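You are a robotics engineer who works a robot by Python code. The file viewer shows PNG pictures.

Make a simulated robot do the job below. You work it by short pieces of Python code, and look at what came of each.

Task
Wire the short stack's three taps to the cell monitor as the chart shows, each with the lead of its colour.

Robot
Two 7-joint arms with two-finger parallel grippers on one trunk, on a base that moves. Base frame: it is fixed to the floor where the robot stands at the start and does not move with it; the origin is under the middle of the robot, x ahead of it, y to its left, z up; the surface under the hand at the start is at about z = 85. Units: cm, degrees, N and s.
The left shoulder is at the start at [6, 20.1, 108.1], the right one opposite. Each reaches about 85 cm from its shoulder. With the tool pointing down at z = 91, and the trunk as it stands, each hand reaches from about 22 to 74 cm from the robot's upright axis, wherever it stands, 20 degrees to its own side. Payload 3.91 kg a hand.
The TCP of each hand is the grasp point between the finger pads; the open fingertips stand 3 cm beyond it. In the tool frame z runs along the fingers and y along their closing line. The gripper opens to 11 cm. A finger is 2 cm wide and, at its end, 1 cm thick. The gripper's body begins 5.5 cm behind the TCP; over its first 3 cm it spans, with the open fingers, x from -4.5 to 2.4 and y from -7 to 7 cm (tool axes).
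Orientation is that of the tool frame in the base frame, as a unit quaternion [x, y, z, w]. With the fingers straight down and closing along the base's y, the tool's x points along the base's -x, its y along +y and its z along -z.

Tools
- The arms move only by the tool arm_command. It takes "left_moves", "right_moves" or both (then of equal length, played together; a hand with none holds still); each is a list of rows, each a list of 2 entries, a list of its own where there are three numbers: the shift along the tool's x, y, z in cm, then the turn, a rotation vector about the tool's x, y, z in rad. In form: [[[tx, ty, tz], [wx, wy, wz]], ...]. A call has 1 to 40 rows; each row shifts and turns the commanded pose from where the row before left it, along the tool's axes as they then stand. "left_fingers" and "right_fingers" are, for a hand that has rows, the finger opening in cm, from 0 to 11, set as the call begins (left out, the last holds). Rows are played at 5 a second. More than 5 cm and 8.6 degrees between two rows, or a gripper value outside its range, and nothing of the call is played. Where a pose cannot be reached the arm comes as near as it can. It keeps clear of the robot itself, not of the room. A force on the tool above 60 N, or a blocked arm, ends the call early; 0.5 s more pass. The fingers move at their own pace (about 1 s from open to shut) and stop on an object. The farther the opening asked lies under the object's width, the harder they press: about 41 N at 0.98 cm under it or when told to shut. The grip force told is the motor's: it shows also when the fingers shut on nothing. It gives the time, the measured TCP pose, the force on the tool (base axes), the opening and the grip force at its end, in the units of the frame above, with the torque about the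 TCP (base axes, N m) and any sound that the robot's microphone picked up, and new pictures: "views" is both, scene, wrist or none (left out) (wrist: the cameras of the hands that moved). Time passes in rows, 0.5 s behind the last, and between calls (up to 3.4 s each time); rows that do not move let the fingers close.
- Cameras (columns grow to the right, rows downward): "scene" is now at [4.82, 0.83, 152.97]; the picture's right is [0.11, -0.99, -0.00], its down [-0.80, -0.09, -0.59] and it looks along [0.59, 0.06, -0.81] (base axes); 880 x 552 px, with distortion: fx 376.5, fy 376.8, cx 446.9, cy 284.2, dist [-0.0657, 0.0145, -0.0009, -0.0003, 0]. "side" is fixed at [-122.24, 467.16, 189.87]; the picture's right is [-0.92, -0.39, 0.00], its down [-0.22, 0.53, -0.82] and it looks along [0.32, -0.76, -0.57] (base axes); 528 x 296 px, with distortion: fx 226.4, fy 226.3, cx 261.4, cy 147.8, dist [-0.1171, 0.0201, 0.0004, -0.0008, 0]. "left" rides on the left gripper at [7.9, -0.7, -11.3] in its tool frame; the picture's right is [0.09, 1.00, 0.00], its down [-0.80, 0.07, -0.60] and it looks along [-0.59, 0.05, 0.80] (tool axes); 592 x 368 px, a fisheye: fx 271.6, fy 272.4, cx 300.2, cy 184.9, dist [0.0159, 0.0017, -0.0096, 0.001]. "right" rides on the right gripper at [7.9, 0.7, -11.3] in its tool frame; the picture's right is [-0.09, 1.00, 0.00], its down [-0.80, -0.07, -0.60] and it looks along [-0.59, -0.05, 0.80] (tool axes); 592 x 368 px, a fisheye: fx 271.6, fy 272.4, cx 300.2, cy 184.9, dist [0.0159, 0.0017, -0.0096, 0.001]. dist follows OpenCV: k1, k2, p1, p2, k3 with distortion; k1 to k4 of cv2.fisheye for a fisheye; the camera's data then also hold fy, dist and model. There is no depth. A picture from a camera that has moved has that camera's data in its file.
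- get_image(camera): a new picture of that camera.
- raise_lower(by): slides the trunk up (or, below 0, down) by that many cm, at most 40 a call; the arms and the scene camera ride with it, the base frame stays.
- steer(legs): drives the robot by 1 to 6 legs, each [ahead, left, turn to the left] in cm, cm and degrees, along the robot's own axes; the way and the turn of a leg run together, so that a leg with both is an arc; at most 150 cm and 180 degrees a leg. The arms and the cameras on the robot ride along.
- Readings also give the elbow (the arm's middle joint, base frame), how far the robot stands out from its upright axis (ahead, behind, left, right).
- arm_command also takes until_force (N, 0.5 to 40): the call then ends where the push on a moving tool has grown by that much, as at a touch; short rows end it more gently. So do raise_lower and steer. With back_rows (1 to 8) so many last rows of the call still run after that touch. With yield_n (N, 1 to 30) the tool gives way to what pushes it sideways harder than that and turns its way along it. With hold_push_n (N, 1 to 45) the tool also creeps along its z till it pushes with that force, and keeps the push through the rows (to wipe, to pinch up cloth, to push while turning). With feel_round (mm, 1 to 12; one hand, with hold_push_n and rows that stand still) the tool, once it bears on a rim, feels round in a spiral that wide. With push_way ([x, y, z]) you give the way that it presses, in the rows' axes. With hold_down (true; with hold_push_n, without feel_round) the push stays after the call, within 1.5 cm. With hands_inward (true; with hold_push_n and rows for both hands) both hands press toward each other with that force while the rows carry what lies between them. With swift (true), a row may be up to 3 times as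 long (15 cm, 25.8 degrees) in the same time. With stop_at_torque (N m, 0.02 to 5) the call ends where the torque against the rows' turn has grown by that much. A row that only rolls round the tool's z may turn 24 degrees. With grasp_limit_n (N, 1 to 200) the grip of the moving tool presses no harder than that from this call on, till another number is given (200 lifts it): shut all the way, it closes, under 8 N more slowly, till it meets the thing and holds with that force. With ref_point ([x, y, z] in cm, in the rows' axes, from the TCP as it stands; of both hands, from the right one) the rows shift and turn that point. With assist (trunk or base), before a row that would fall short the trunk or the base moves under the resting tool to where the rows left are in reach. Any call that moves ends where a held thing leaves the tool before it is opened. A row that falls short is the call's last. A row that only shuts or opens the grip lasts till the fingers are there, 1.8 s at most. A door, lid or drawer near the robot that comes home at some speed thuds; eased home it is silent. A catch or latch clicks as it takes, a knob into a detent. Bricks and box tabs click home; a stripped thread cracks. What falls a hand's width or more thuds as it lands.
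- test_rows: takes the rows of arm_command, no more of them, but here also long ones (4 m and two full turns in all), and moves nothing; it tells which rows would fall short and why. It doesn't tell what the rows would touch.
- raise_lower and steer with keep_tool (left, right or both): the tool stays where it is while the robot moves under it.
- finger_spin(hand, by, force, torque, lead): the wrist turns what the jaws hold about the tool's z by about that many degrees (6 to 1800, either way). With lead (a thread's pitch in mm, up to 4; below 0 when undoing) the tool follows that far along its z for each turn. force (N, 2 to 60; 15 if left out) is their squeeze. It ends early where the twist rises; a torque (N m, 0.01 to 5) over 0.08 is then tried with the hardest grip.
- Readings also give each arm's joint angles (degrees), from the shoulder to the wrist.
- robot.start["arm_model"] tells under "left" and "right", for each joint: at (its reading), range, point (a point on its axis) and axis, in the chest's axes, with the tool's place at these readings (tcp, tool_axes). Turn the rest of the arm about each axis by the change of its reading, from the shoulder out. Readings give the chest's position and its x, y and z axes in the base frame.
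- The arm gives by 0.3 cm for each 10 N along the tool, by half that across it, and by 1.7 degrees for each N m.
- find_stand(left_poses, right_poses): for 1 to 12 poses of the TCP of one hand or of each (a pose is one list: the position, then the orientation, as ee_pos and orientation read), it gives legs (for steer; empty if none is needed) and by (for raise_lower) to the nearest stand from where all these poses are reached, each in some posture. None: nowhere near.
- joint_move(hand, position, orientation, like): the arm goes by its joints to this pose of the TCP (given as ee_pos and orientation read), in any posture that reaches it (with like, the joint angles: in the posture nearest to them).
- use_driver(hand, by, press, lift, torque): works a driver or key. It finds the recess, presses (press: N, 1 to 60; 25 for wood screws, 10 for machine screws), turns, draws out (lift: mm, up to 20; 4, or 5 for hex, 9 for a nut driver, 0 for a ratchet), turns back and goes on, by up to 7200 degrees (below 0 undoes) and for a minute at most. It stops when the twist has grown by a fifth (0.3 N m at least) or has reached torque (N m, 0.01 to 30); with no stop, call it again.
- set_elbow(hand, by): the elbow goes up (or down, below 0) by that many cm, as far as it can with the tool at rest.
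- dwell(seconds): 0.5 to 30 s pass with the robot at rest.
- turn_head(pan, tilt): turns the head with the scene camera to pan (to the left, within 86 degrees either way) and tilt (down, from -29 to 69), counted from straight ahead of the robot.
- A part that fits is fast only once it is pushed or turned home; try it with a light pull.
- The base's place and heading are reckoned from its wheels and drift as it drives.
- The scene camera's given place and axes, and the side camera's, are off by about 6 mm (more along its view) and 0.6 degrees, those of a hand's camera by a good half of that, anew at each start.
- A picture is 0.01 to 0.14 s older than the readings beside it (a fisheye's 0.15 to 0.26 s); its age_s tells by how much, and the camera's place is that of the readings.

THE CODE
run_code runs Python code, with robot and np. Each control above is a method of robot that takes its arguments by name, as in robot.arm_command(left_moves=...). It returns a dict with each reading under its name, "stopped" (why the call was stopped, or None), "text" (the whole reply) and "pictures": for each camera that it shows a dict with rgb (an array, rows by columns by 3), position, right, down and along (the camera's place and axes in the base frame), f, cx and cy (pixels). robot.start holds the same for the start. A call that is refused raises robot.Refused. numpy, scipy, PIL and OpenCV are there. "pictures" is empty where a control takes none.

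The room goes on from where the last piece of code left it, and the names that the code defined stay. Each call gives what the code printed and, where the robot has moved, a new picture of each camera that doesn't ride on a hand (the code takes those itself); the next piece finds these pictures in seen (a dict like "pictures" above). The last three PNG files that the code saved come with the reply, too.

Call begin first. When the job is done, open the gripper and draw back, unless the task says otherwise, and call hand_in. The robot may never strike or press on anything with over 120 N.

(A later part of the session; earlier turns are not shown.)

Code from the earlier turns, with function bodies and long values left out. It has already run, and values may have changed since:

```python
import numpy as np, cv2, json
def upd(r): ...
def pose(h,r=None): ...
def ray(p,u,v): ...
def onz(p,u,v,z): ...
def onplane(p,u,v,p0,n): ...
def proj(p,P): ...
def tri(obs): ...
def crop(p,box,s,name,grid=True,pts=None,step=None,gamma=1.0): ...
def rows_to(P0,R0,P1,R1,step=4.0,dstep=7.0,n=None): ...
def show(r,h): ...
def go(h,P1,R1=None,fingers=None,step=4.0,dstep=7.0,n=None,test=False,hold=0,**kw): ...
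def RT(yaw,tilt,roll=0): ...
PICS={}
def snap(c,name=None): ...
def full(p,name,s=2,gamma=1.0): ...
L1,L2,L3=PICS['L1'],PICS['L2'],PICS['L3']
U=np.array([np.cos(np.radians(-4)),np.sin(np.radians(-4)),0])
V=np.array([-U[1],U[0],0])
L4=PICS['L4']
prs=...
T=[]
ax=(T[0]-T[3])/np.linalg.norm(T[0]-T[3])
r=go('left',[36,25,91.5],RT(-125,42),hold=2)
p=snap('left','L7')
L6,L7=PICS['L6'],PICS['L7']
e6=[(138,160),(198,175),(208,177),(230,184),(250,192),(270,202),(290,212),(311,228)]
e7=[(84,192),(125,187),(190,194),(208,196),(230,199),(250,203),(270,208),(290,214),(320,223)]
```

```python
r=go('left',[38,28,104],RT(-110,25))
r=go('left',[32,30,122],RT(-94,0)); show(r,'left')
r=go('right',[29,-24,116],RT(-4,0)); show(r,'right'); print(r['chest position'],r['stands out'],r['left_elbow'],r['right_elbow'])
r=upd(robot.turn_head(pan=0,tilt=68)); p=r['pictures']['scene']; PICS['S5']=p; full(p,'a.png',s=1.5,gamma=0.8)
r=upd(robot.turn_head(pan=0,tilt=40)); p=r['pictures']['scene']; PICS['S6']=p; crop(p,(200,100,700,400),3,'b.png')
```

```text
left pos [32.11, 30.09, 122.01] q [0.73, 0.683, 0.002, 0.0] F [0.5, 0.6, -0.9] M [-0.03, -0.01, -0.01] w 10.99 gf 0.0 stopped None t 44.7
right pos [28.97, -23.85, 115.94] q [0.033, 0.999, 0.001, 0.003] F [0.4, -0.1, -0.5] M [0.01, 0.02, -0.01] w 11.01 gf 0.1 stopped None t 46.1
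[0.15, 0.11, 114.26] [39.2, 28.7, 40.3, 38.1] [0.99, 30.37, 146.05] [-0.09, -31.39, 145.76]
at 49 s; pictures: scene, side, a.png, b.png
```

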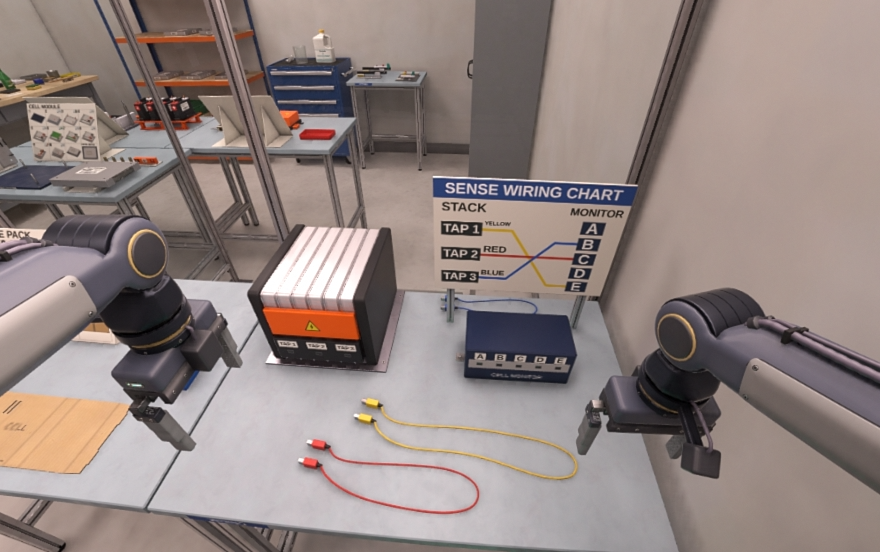

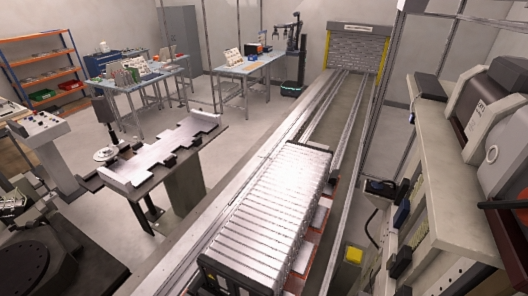

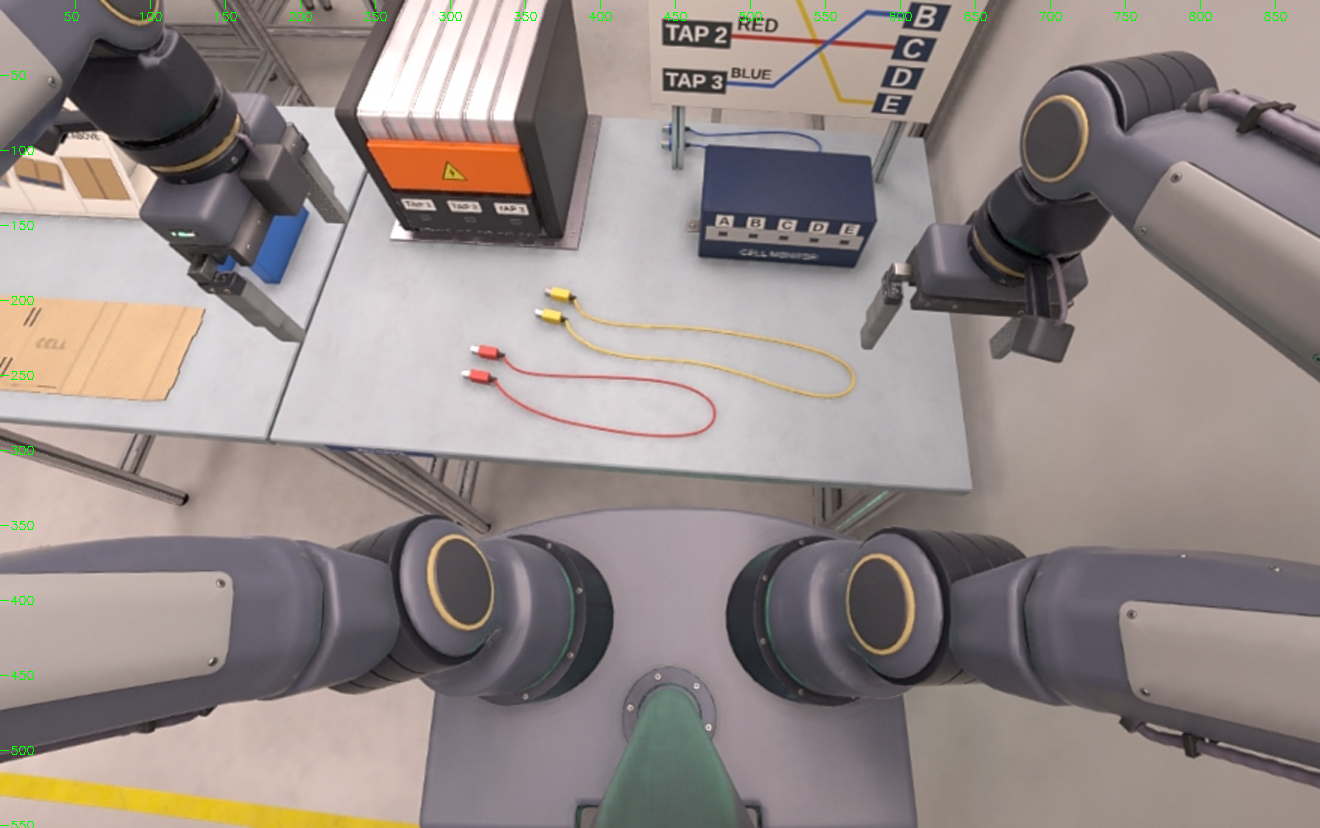

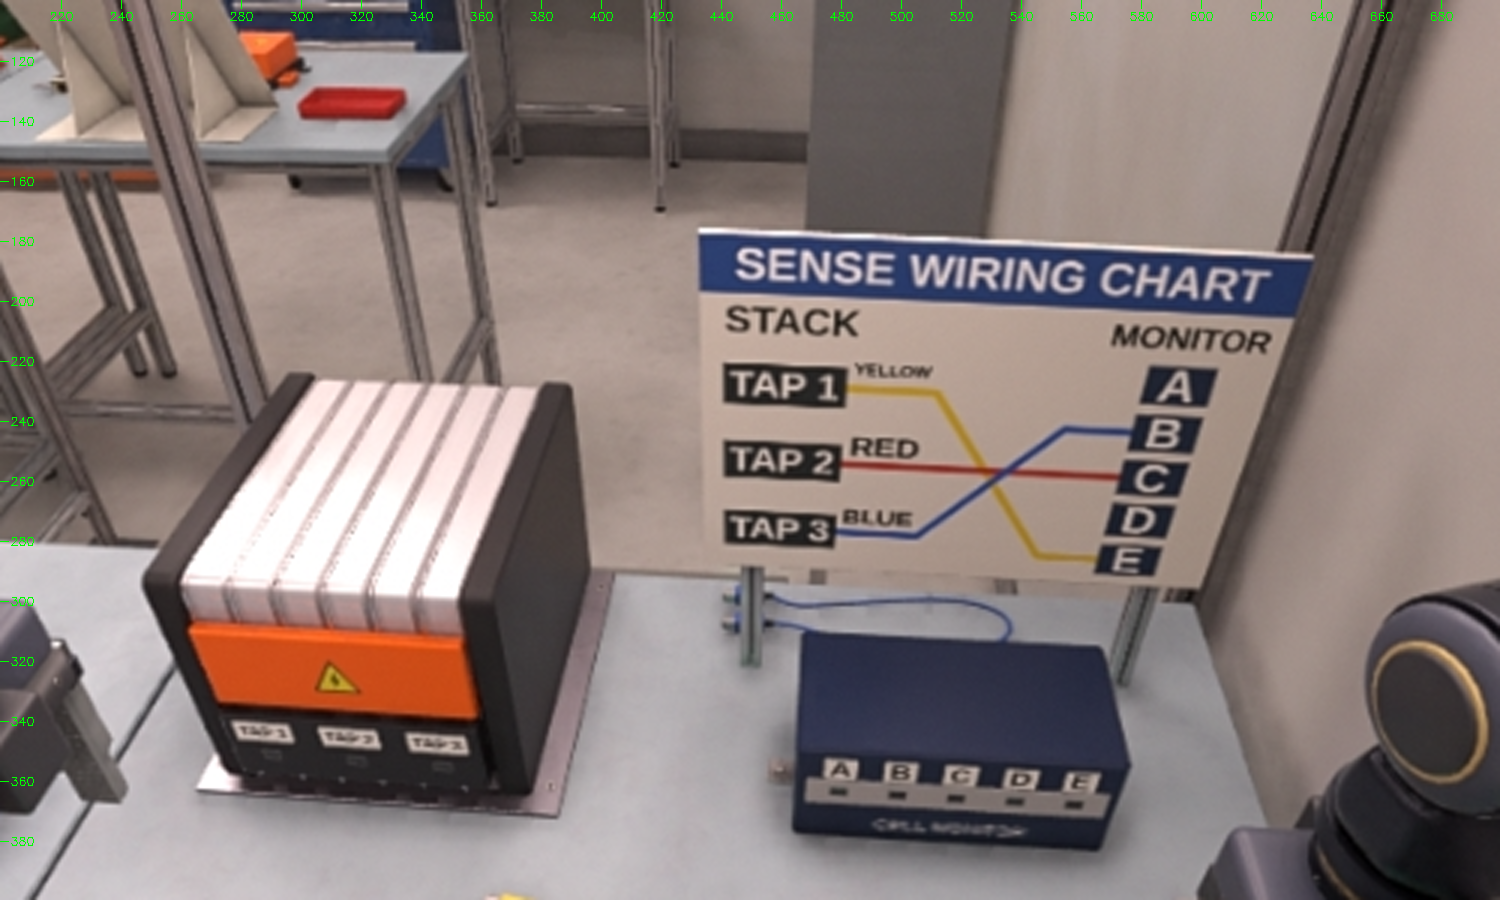

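```python
S5,S6=PICS['S5'],PICS['S6']; S0=robot.start['pictures']['scene']
print('legs',onz(S5,324,352,0),onz(S5,548,355,0),onz(S5,122,332,0))
print('platform front',onz(S5,450,339,97.3))
print('stack plate',onz(S6,385,371,85.3),onz(S6,404,290,85.3),onz(S6,265,363,85.3))
a=onz(S6,376,364,85.3);b=onz(S6,396,291,85.3);print('stack side bottom',a,b)
print('stack top',onplane(S6,363,300,a,V),onplane(S6,390,228,a,V))
pl=onz(S6,450,321,85); print('post',onz(S6,446.5,321,85),onz(S6,453,321,85))
print('chart',[onplane(S6,*uv,pl-0.4*U,U) for uv in [(432.5,176),(434.5,287),(637,185),(599,296)]])
print('table back',onz(S6,404,290,85),onz(S6,598,301,85),onz(S6,250,282,85))
m=onz(S6,464,377,85);print('mon',m,onz(S6,566,383,85),onplane(S6,464,348,m,U)); zt=onplane(S6,464,348,m,U)[2]; print(onz(S6,467,311,zt))
print('blue',onz(S6,441,298.5,85.8),onz(S6,441,307.5,85.8),onz(S6,458,298.5,85.8),onz(S6,458,307.5,85.8))
# fence posts, from the side camera and scene camera
sd=snap('side')
def line_xy(p,uv):
    o,d=ray(p,*uv); return o[:2],d[:2]/np.linalg.norm(d[:2])
def isect(A,B):
    t=np.linalg.solve(np.stack([A[1],-B[1]],1),B[0]-A[0]); return A[0]+A[1]*t[0]
print('fence mid',isect(line_xy(S6,(260,160)),line_xy(sd,(238.5,30))),'fence right',isect(line_xy(S6,(648,140)),line_xy(sd,(260.5,15))))
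```

```text
legs [35.44 52.09  0.  ] [ 34.18 -42.69   0.  ] [ 43.27 145.4    0.  ]
platform front [17.6 -0.5 97.3]
stack plate [62.88 15.24 85.3 ] [93.32 13.15 85.3 ] [65.02 46.18 85.3 ]
stack side bottom [65.02 17.77 85.3 ] [92.85 15.56 85.3 ]
stack top [ 64.8   17.78 107.28] [ 95.23  15.66 106.27]
post [80.37  0.08 85.  ] [80.37 -1.75 85.  ]
chart [array([ 80.24,   2.97, 128.1 ]), array([80.26,  3.19, 97.69]), array([ 77.29, -39.2 , 127.8 ]), array([ 77.3 , -39.15,  97.13])]
table back [93.67 13.2  85.  ] [ 88.55 -45.56  85.  ] [97.51 63.27 85.  ]
mon [61.35 -4.19 85.  ] [ 59.4 -28.8  85. ] [61.37 -3.87 95.81]
[73.28 -5.02 95.81]
blue [88.9   1.72 85.8 ] [85.03  1.68 85.8 ] [88.9  -3.33 85.8 ] [85.03 -3.25 85.8 ]
fence mid [100.67  48.84] fence right [ 96.23 -48.67]
at 49 s; pictures: none, as the robot has not moved
```

```python
p=PICS['L5']; P0,R0=p['pose']
for uv in [(120,211),(477,233),(91,262),(501,280)]:
    print('housing',R0.T@(onplane(p,*uv,P0+R0@np.array([2.4,0,0]),R0[:,0])-P0))
upd(robot.turn_head(pan=0,tilt=55))
r=upd(robot.steer(legs=[[16,5,0]])); print(r['text'])
CMD={h:pose(h) for h in ['left','right']}
crop(snap('side'),(230,0,330,110),9,'side.png')
```

```text
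housing [ 2.4  -5.91 -5.92]
housing [ 2.4   5.83 -5.91]
housing [ 2.4  -5.83 -7.98]
housing [ 2.4   5.77 -7.91]
clock: 51.6
left_ee_pos: [48.01, 35.04, 121.77]
left_orientation: [0.73, 0.683, 0.002, 0.0]
left_contact_force: [-0.3, 0.7, 0.1]
left_moment: [0.02, 0.03, -0.01]
left_grip_width: 10.99
left_grip_force: 0.1
left_joint angles: [14.4, -8.8, 13.1, 105.3, -18.3, 82.8, -93.2]
left_elbow: [16.88, 35.26, 145.97]
right_ee_pos: [44.85, -18.87, 115.91]
right_orientation: [0.034, 0.999, 0.0, 0.003]
right_contact_force: [-1.0, -0.1, -0.2]
right_moment: [0.02, 0.01, 0.02]
right_grip_width: 11.01
right_grip_force: 0.1
right_joint angles: [0.4, -10.3, 9.1, 121.1, -19.1, 72.7, 18.6]
right_elbow: [15.83, -26.21, 145.5]
trunk travel left (down, up): [-58.7, 0.3]
robot x, y, heading: [15.42, 5.06, 0.0]
stands out: [39.2, 28.7, 40.3, 38.1]
chest position: [15.87, 5.05, 114.22]
chest axes: [[1.0, -0.0014, -0.0013], [0.0014, 1.0, -0.0002], [0.0013, 0.0002, 1.0]]
head pan, tilt: [0.0, 55.1]
at 52 s; pictures: scene, side, side.png
```

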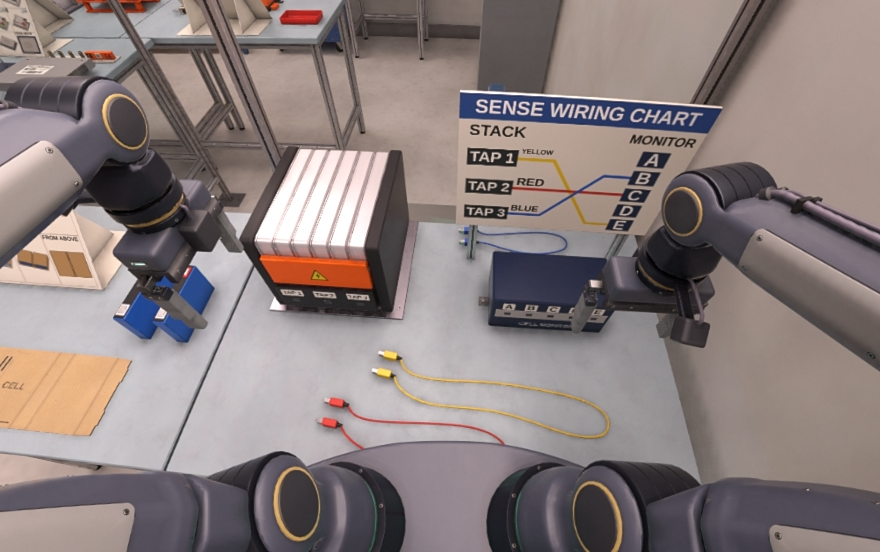

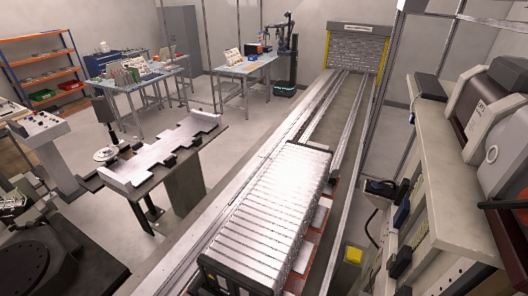

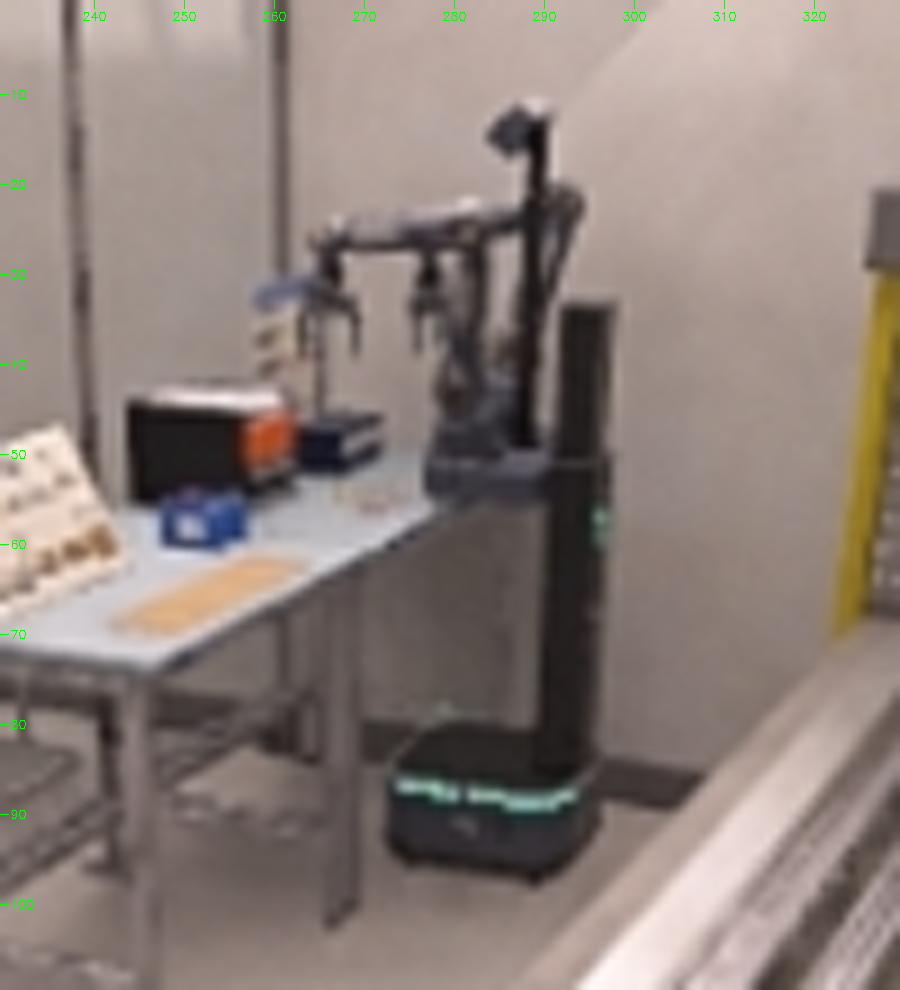

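```python
PICS['S7']=r['pictures']['scene']
r=upd(robot.steer(legs=[[15,0,0]])); print(r['stopped'],r['robot x, y, heading'],r['chest position'])
CMD={h:pose(h) for h in ['left','right']}
r=go('left',[66,30,122],RT(-4,0))
r=go('left',[68,28,120],RT(86,0),fingers=3.0); print(r['text'])
p=snap('scene','S8'); crop(p,(250,60,650,360),3,'a.png')
```

```text
None [30.78, 5.12, -0.2] [30.83, 4.96, 114.22]
clock: 59.4
left_ee_pos: [67.86, 27.91, 120.05]
left_orientation: [-0.682, 0.731, 0.0, -0.002]
left_contact_force: [-0.3, 0.0, 0.1]
left_moment: [0.01, 0.02, -0.02]
left_grip_width: 2.99
left_grip_force: 0.1
left_joint angles: [10.9, 3.0, 23.5, 102.2, -20.9, 80.5, 103.2]
left_elbow: [38.48, 37.21, 145.99]
right_ee_pos: [59.64, -18.84, 115.91]
right_orientation: [0.034, 0.999, 0.0, 0.003]
right_contact_force: [-0.4, 0.6, 0.4]
right_moment: [-0.01, -0.04, 0.0]
right_grip_width: 11.01
right_grip_force: 0.0
right_joint angles: [0.4, -10.4, 9.1, 121.2, -19.1, 72.7, 18.6]
right_elbow: [30.58, -26.57, 145.47]
left joints allow a turn about the tool's z of: [270.0, -70.0]
trunk travel left (down, up): [-58.7, 0.3]
robot x, y, heading: [30.77, 5.12, -0.2]
stands out: [43.0, 28.7, 39.0, 38.1]
chest position: [30.82, 5.13, 114.34]
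chest axes: [[1.0, -0.0012, -0.0009], [0.0012, 1.0, 0.0], [0.0009, 0.0, 1.0]]
head pan, tilt: [0.0, 55.1]
at 59 s; pictures: scene, side, a.png
```

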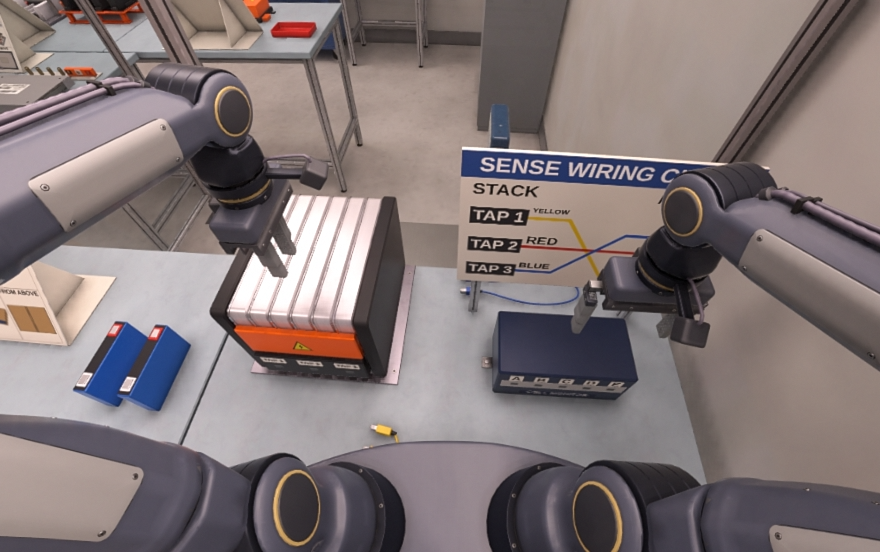

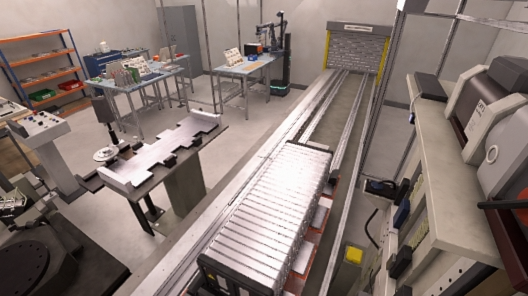

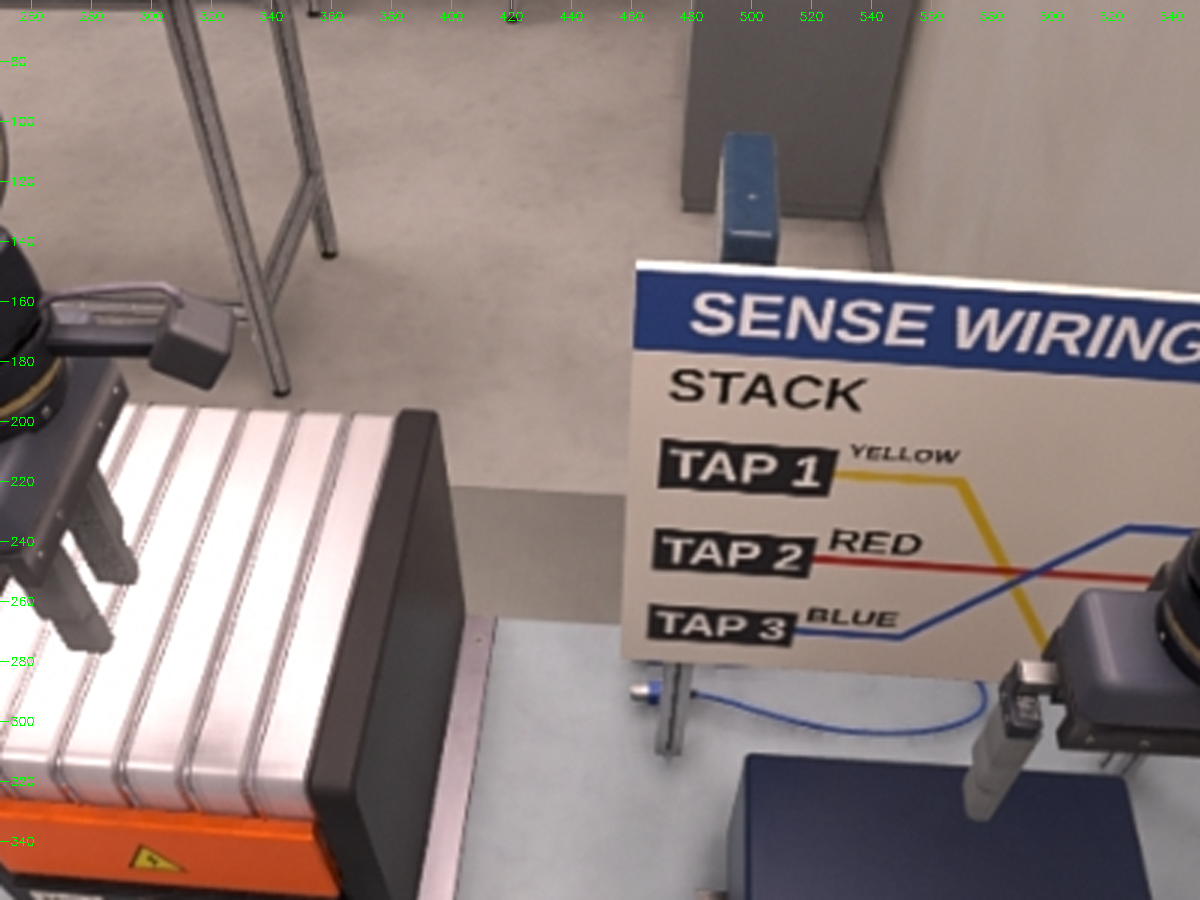

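```python
print(go('left',[86,14,114],RT(86,-30),test=True)['text'])
r=go('left',[76,20,117],RT(86,-30))
r=go('left',[86,15,114],RT(86,-30),hold=2,step=2); print(r['text'])
p=snap('left','L8'); full(p,'a.png')
```

```text
every row is in reach
clock: 62.6
left_ee_pos: [85.63, 15.06, 113.96]
left_orientation: [-0.658, 0.707, -0.177, -0.19]
left_contact_force: [-0.1, -0.1, 0.3]
left_mean force: [0.11, -0.44, -0.08]
left_moment: [-0.02, -0.01, -0.02]
left_grip_width: 2.99
left_grip_force: 0.0
left_joint angles: [7.1, 39.1, 23.8, 72.3, -4.8, 71.0, 99.5]
left_elbow: [57.71, 36.76, 137.75]
right_ee_pos: [59.62, -18.84, 115.91]
right_orientation: [0.034, 0.999, 0.0, 0.003]
right_contact_force: [-0.1, -0.4, 0.2]
right_mean force: [-0.49, -0.02, -0.25]
right_moment: [0.02, 0.02, 0.03]
right_grip_width: 11.01
right_grip_force: 0.1
right_joint angles: [0.4, -10.5, 9.1, 121.3, -19.0, 72.6, 18.6]
right_elbow: [30.35, -26.26, 145.77]
left joints allow a turn about the tool's z of: [300.0, -80.0]
trunk travel left (down, up): [-58.7, 0.3]
robot x, y, heading: [30.77, 5.12, -0.2]
stands out: [61.1, 28.7, 39.3, 38.1]
chest position: [30.8, 4.99, 114.32]
chest axes: [[1.0, -0.0012, -0.0014], [0.0012, 1.0, 0.0001], [0.0014, -0.0001, 1.0]]
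head pan, tilt: [0.0, 55.1]
at 63 s; pictures: scene, side, a.png
```

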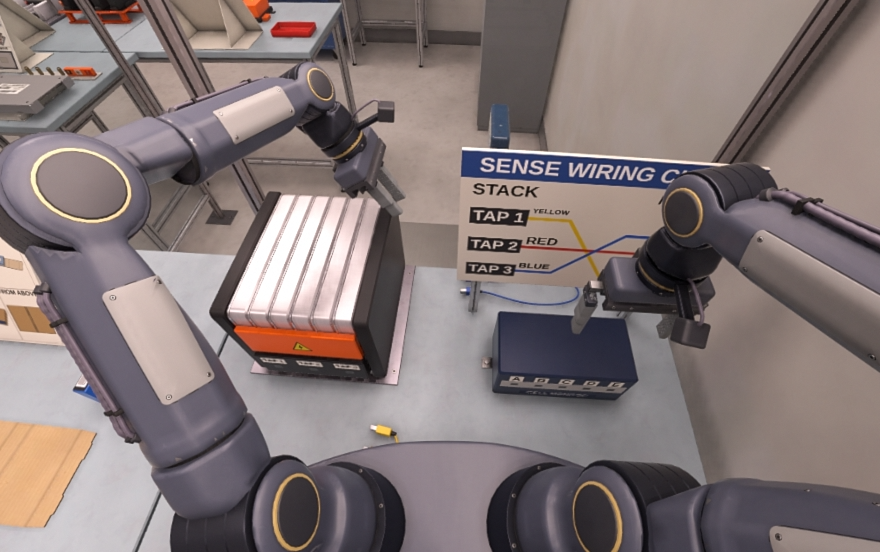

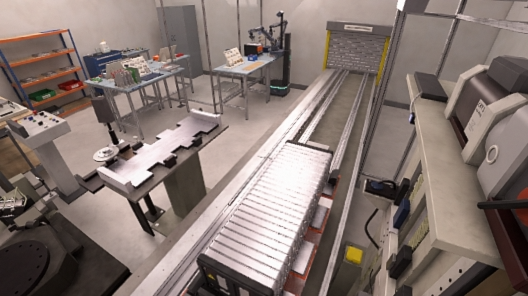

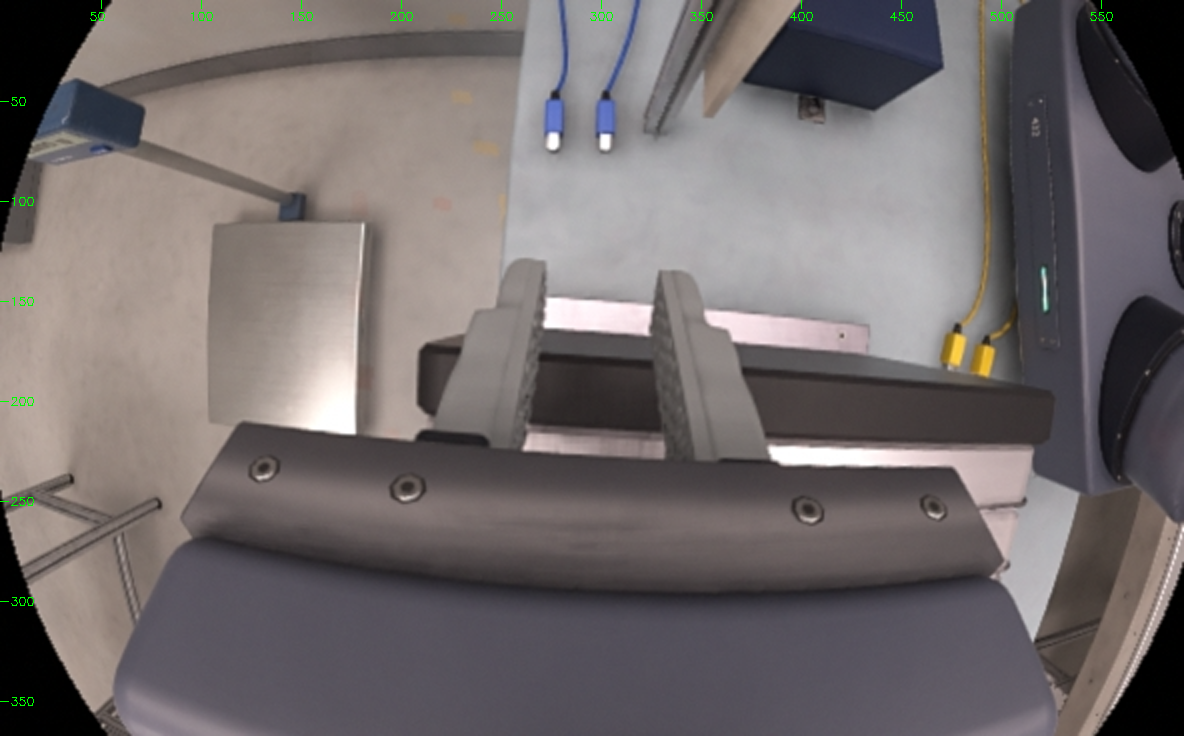

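```python
L8=PICS['L8']
crop(L8,(250,20,380,90),9,'a.png')
print('far',onz(L8,276.5,49,86.6),onz(L8,276.2,66,86.6),'near',onz(L8,302.5,49,86.6),onz(L8,302.2,66,86.6))
print('post',onz(L8,322,65,85),onz(L8,333,66,85),'table back',onz(L8,256,70,85),'chart corner',onz(L8,353.5,58,97.5))
print('stack edge',onz(L8,300,177,106.8),onz(L8,450,187,106.8), 'plate',onz(L8,434,162,85.3))
r=go('left',[87.5,9,108],RT(86,-24),step=1.5,until_force=6); show(r,'left')
r=go('left',[88,5,99],RT(86,-22),step=1.5,hold=2,until_force=6); show(r,'left'); print(r['left_elbow'],r['chest position'])
p=snap('left','L9'); full(p,'b.png')
```

```text
far [88.24 -2.86 86.6 ] [88.22  0.03 86.6 ] near [84.18 -2.89 86.6 ] [84.21  0.   86.6 ]
post [80.94 -0.81 85.  ] [79.14 -0.72 85.  ] table back [91.54  0.13 85.  ] chart corner [78.75  2.36 97.5 ]
stack edge [ 85.31  15.53 106.8 ] [ 72.04  16.33 106.8 ] plate [61.21 14.59 85.3 ]
left pos [87.3, 8.9, 107.87] q [-0.665, 0.717, -0.142, -0.154] F [0.3, -0.8, 0.0] M [0.03, -0.03, 0.0] w 2.99 gf 0.1 stopped None t 66.4
left pos [87.73, 4.8, 98.99] q [-0.668, 0.719, -0.131, -0.14] F [0.9, 1.1, 0.1] M [-0.02, -0.01, 0.02] w 2.99 gf 0.1 stopped None t 70.9
[65.45, 28.76, 132.0] [30.96, 4.96, 114.26]
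at 71 s; pictures: scene, side, a.png, b.png
```

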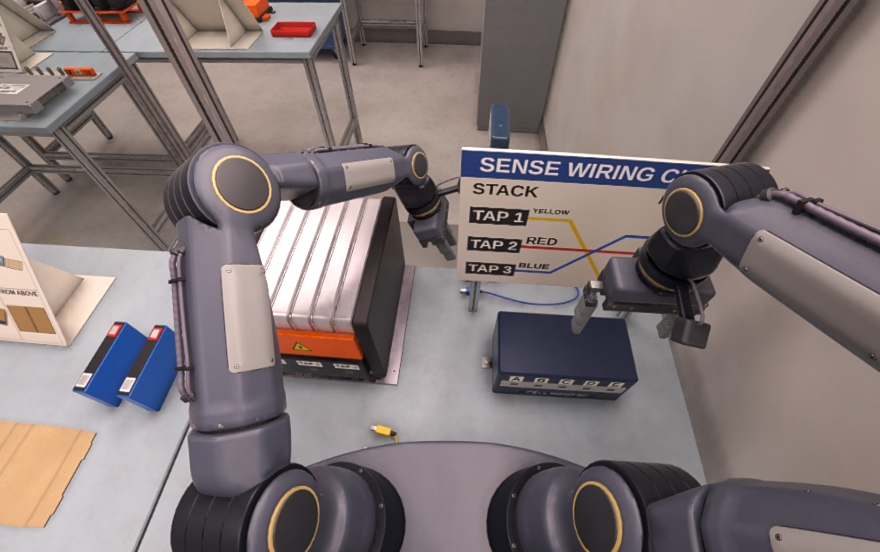

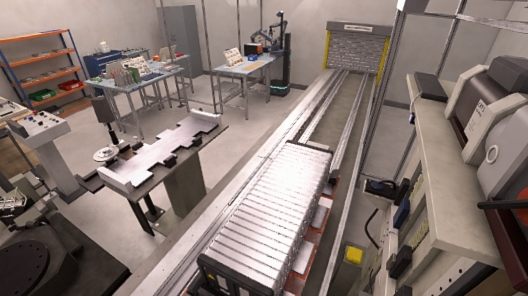

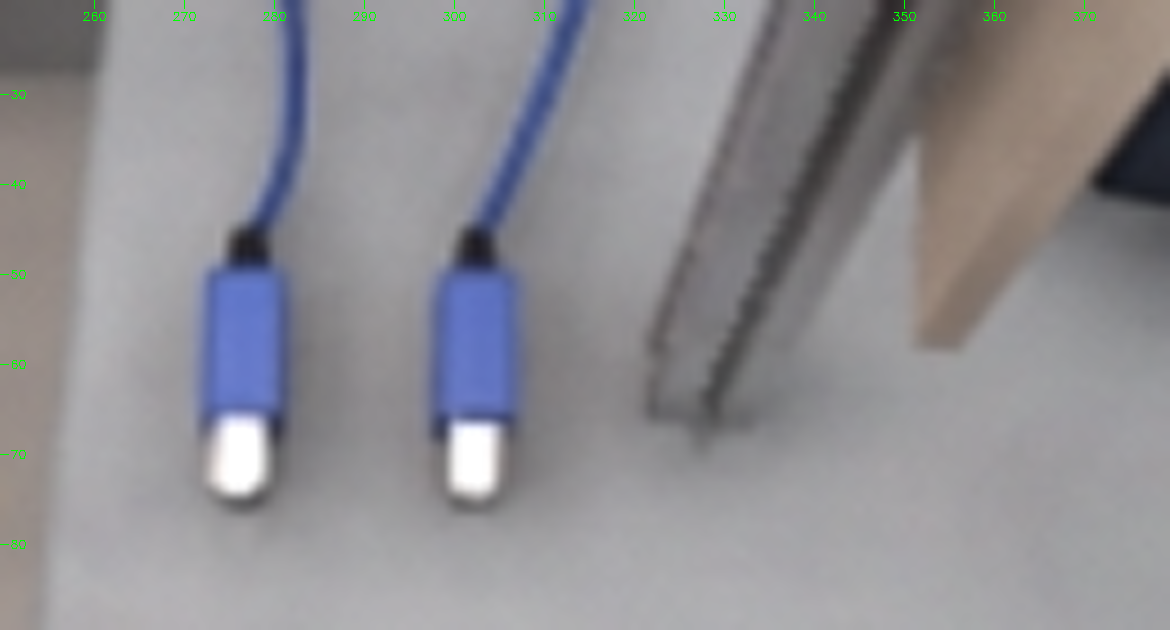

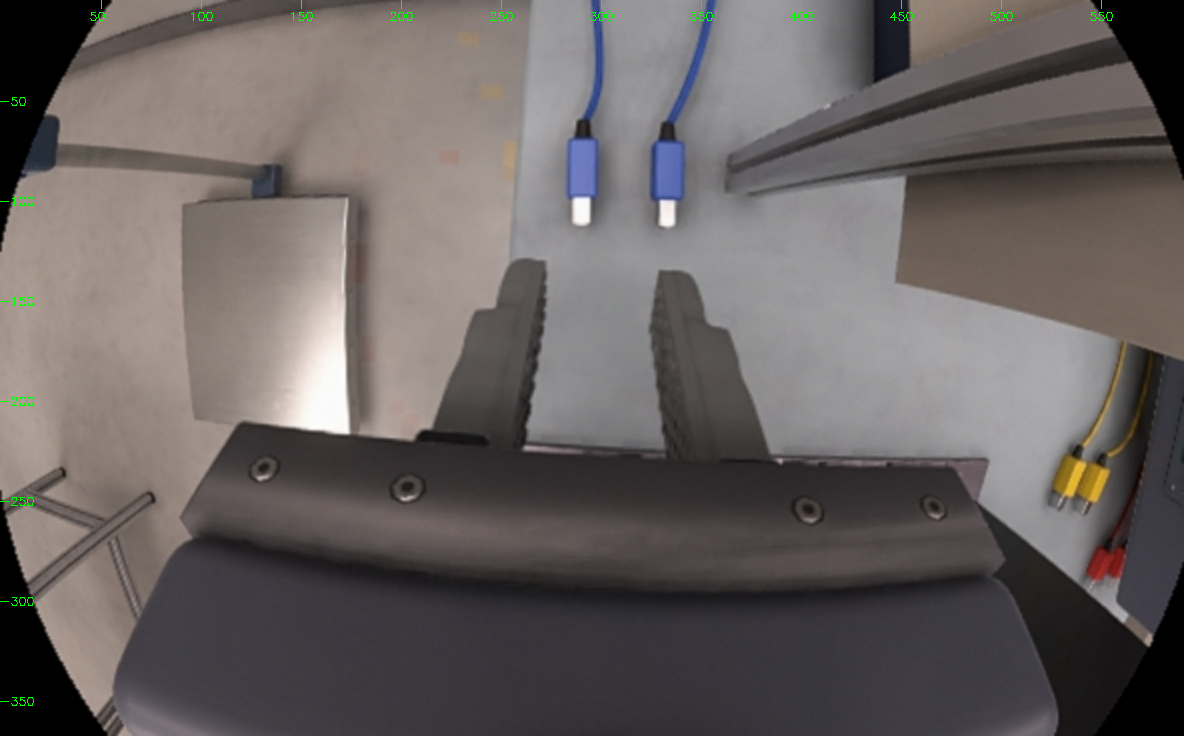

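```python
L9=PICS['L9']
a=onz(L9,291,68.5,86.6);b=onz(L9,290.5,97.5,86.6);print(a,b,'post',onz(L9,363,95,85))
c=(a+b)/2; yaw=np.degrees(np.arctan2(*(b-a)[[1,0]])); print(c,yaw)
Rg=RT(90,-20)
tip=np.array([c[0],c[1],85.55]); G=tip-3*Rg[:,2]; print(G)
r=go('left',G+[0,0.6,3.5],Rg,step=1.2,hold=2,until_force=5); show(r,'left'); print(r['left_elbow'],r['chest position'])
p=snap('left','L10'); full(p,'b.png')
```

```text
[88.16 -2.77 86.6 ] [88.2   0.01 86.6 ] post [80.84 -0.57 85.  ]
[88.18 -1.38 86.6 ] 89.36831309710436
[88.18 -0.35 88.37]
left pos [87.96, -0.0, 91.98] q [-0.694, 0.699, -0.122, -0.123] F [-0.2, -0.7, -0.8] M [0.0, 0.01, 0.06] w 2.99 gf 0.0 stopped None t 74.9
[67.32, 24.11, 127.93] [30.96, 4.94, 114.26]
at 75 s; pictures: scene, side, b.png
```

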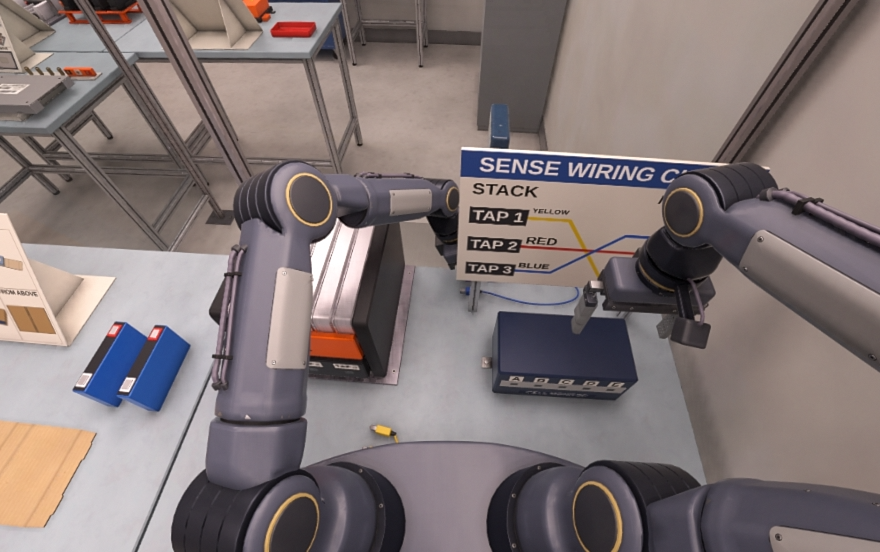

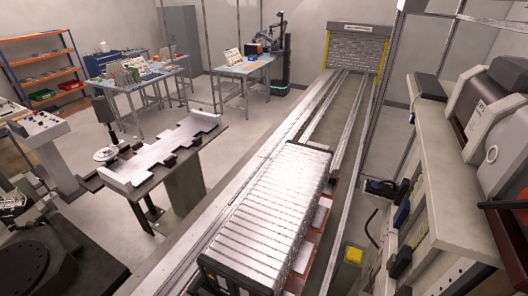

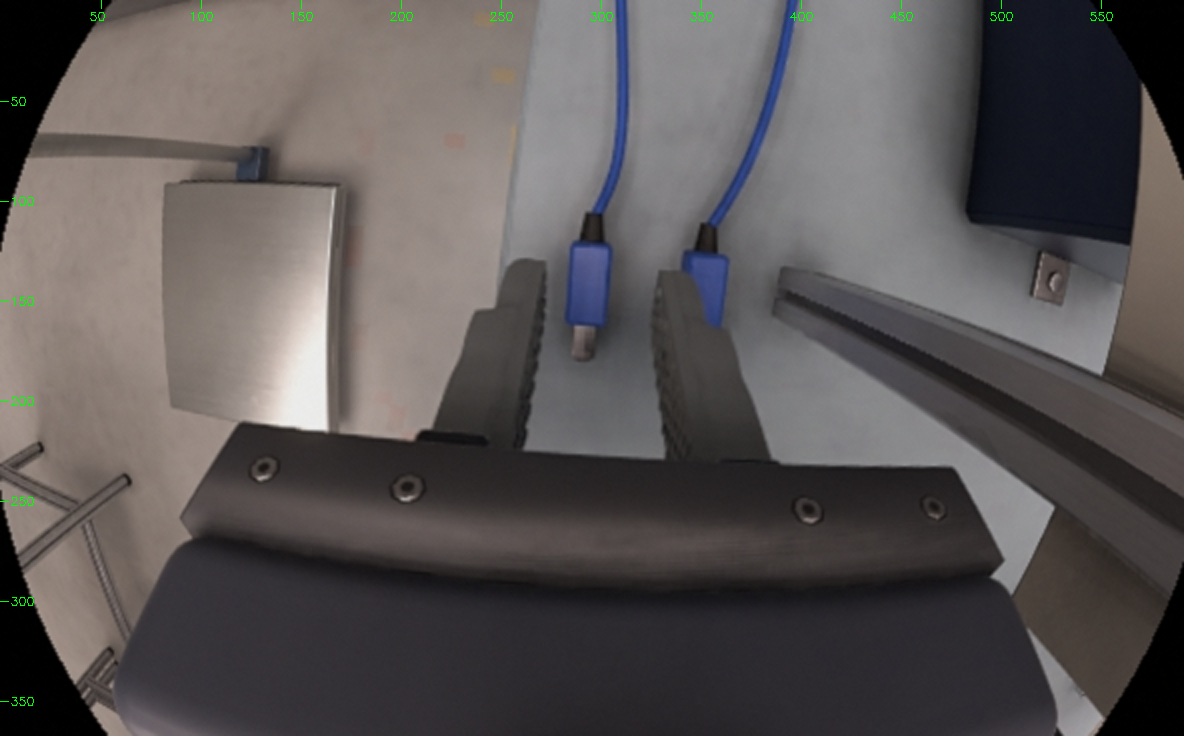

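```python
def sync(h): CMD[h]=pose(h)
def grip(h,w,n=1,**kw):
    return upd(robot.arm_command(**{h+'_moves':[[[0,0,0],[0,0,0]]]*n,h+'_fingers':w},**kw))
L10=PICS['L10']
a=onz(L10,295,120.5,86.6);b=onz(L10,292.7,162.5,86.6);print(a,b)
c=(a+b)/2
G=np.array([c[0],c[1],85.55])-3*Rg[:,2]
sync('left')
r=go('left',G,Rg,step=0.7,hold=1,until_force=4); show(r,'left')
p=snap('left'); full(p,'a.png')
if not r['stopped']:
    r=grip('left',0,grasp_limit_n=25); r=grip('left',0,n=2); show(r,'left')
    p=snap('left'); full(p,'b.png')
```

```text
[88.23 -2.52 86.6 ] [88.18  0.42 86.6 ]
left pos [88.2, 0.1, 88.39] q [0.697, -0.696, 0.122, 0.122] F [-0.2, -0.8, 0.9] M [0.02, 0.02, 0.0] w 2.99 gf 0.1 stopped None t 77.0
left pos [88.18, 0.07, 88.43] q [0.697, -0.695, 0.125, 0.123] F [0.8, 0.8, 0.7] M [0.01, 0.0, 0.02] w 1.29 gf 24.4 stopped None t 78.6
at 79 s; pictures: scene, side, a.png, b.png
```

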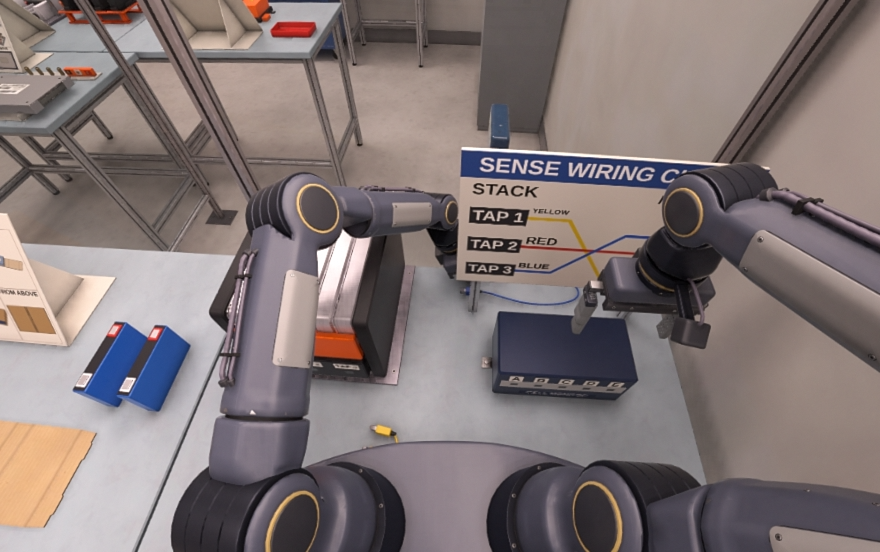

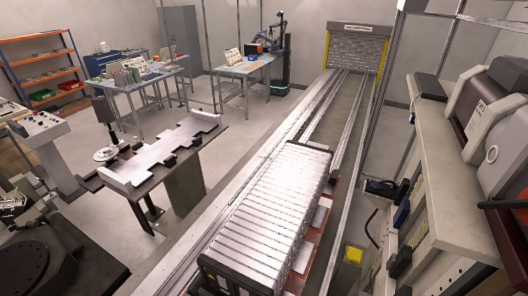

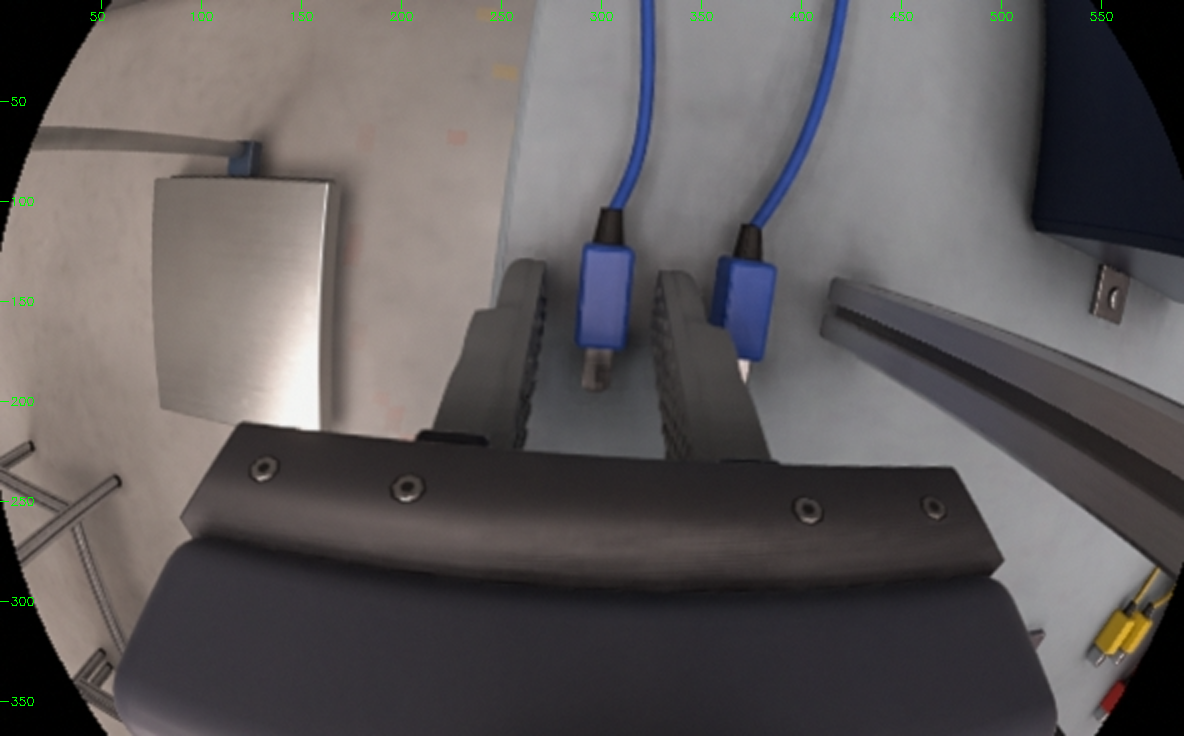

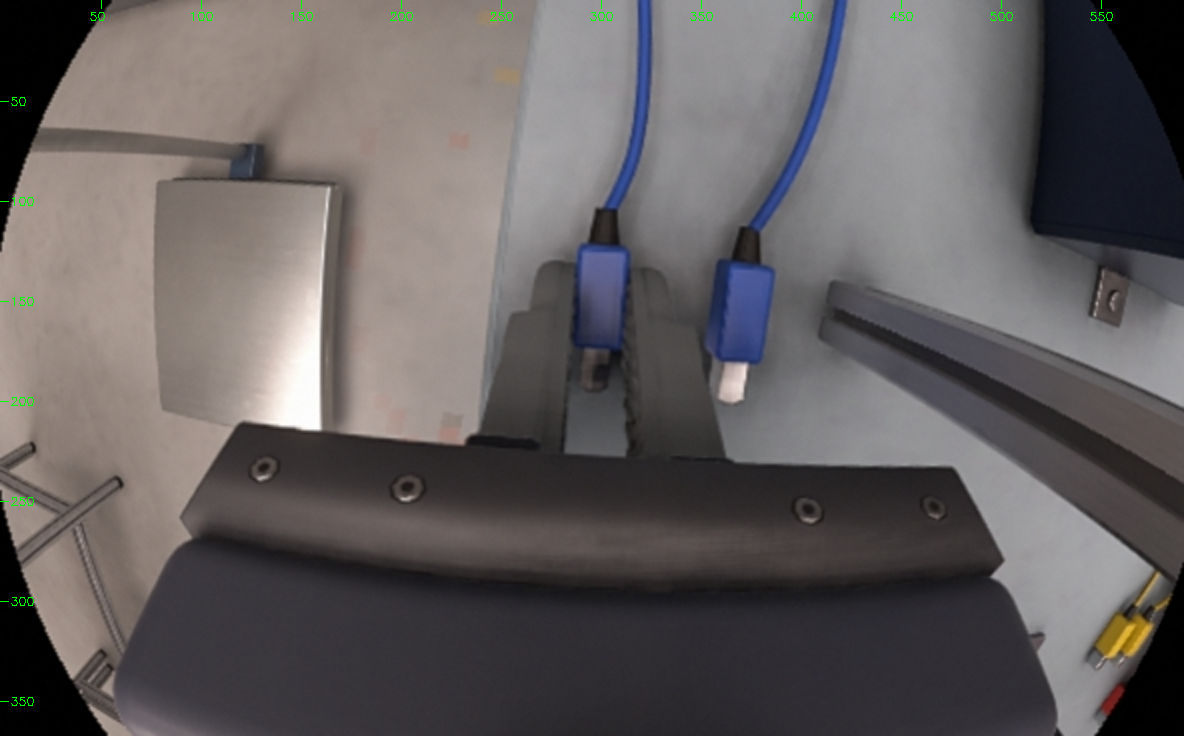

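```python
r=go('left',[88.1,0.8,92],Rg,step=1.2,until_force=6); show(r,'left')
r=go('left',[87.9,5,99],RT(88,-22),step=1.5,until_force=6); show(r,'left')
r=go('left',[86.5,9,108],RT(86,-22),step=1.5,until_force=6); show(r,'left')
r=go('left',[85,12,118],RT(86,-22),step=1.5,until_force=6,hold=2); show(r,'left')
p=snap('left'); full(p,'b.png')
```

```text
left pos [88.15, 0.92, 91.91] q [0.697, -0.695, 0.125, 0.123] F [-1.0, -0.3, -0.2] M [-0.02, 0.0, -0.01] w 1.29 gf 24.7 stopped None t 80.4
left pos [88.03, 4.73, 99.12] q [-0.683, 0.705, -0.133, -0.138] F [-0.3, 0.7, -0.4] M [0.02, 0.03, 0.0] w 1.29 gf 24.2 stopped None t 84.1
left pos [86.45, 9.25, 107.87] q [-0.671, 0.716, -0.13, -0.14] F [0.2, -0.5, 0.0] M [0.03, 0.01, -0.01] w 1.29 gf 24.6 stopped None t 88.5
left pos [85.04, 12.22, 117.82] q [-0.671, 0.716, -0.13, -0.14] F [0.7, -0.1, -0.6] M [0.01, -0.01, 0.04] w 1.29 gf 24.2 stopped None t 93.3
at 93 s; pictures: scene, side, b.png
```

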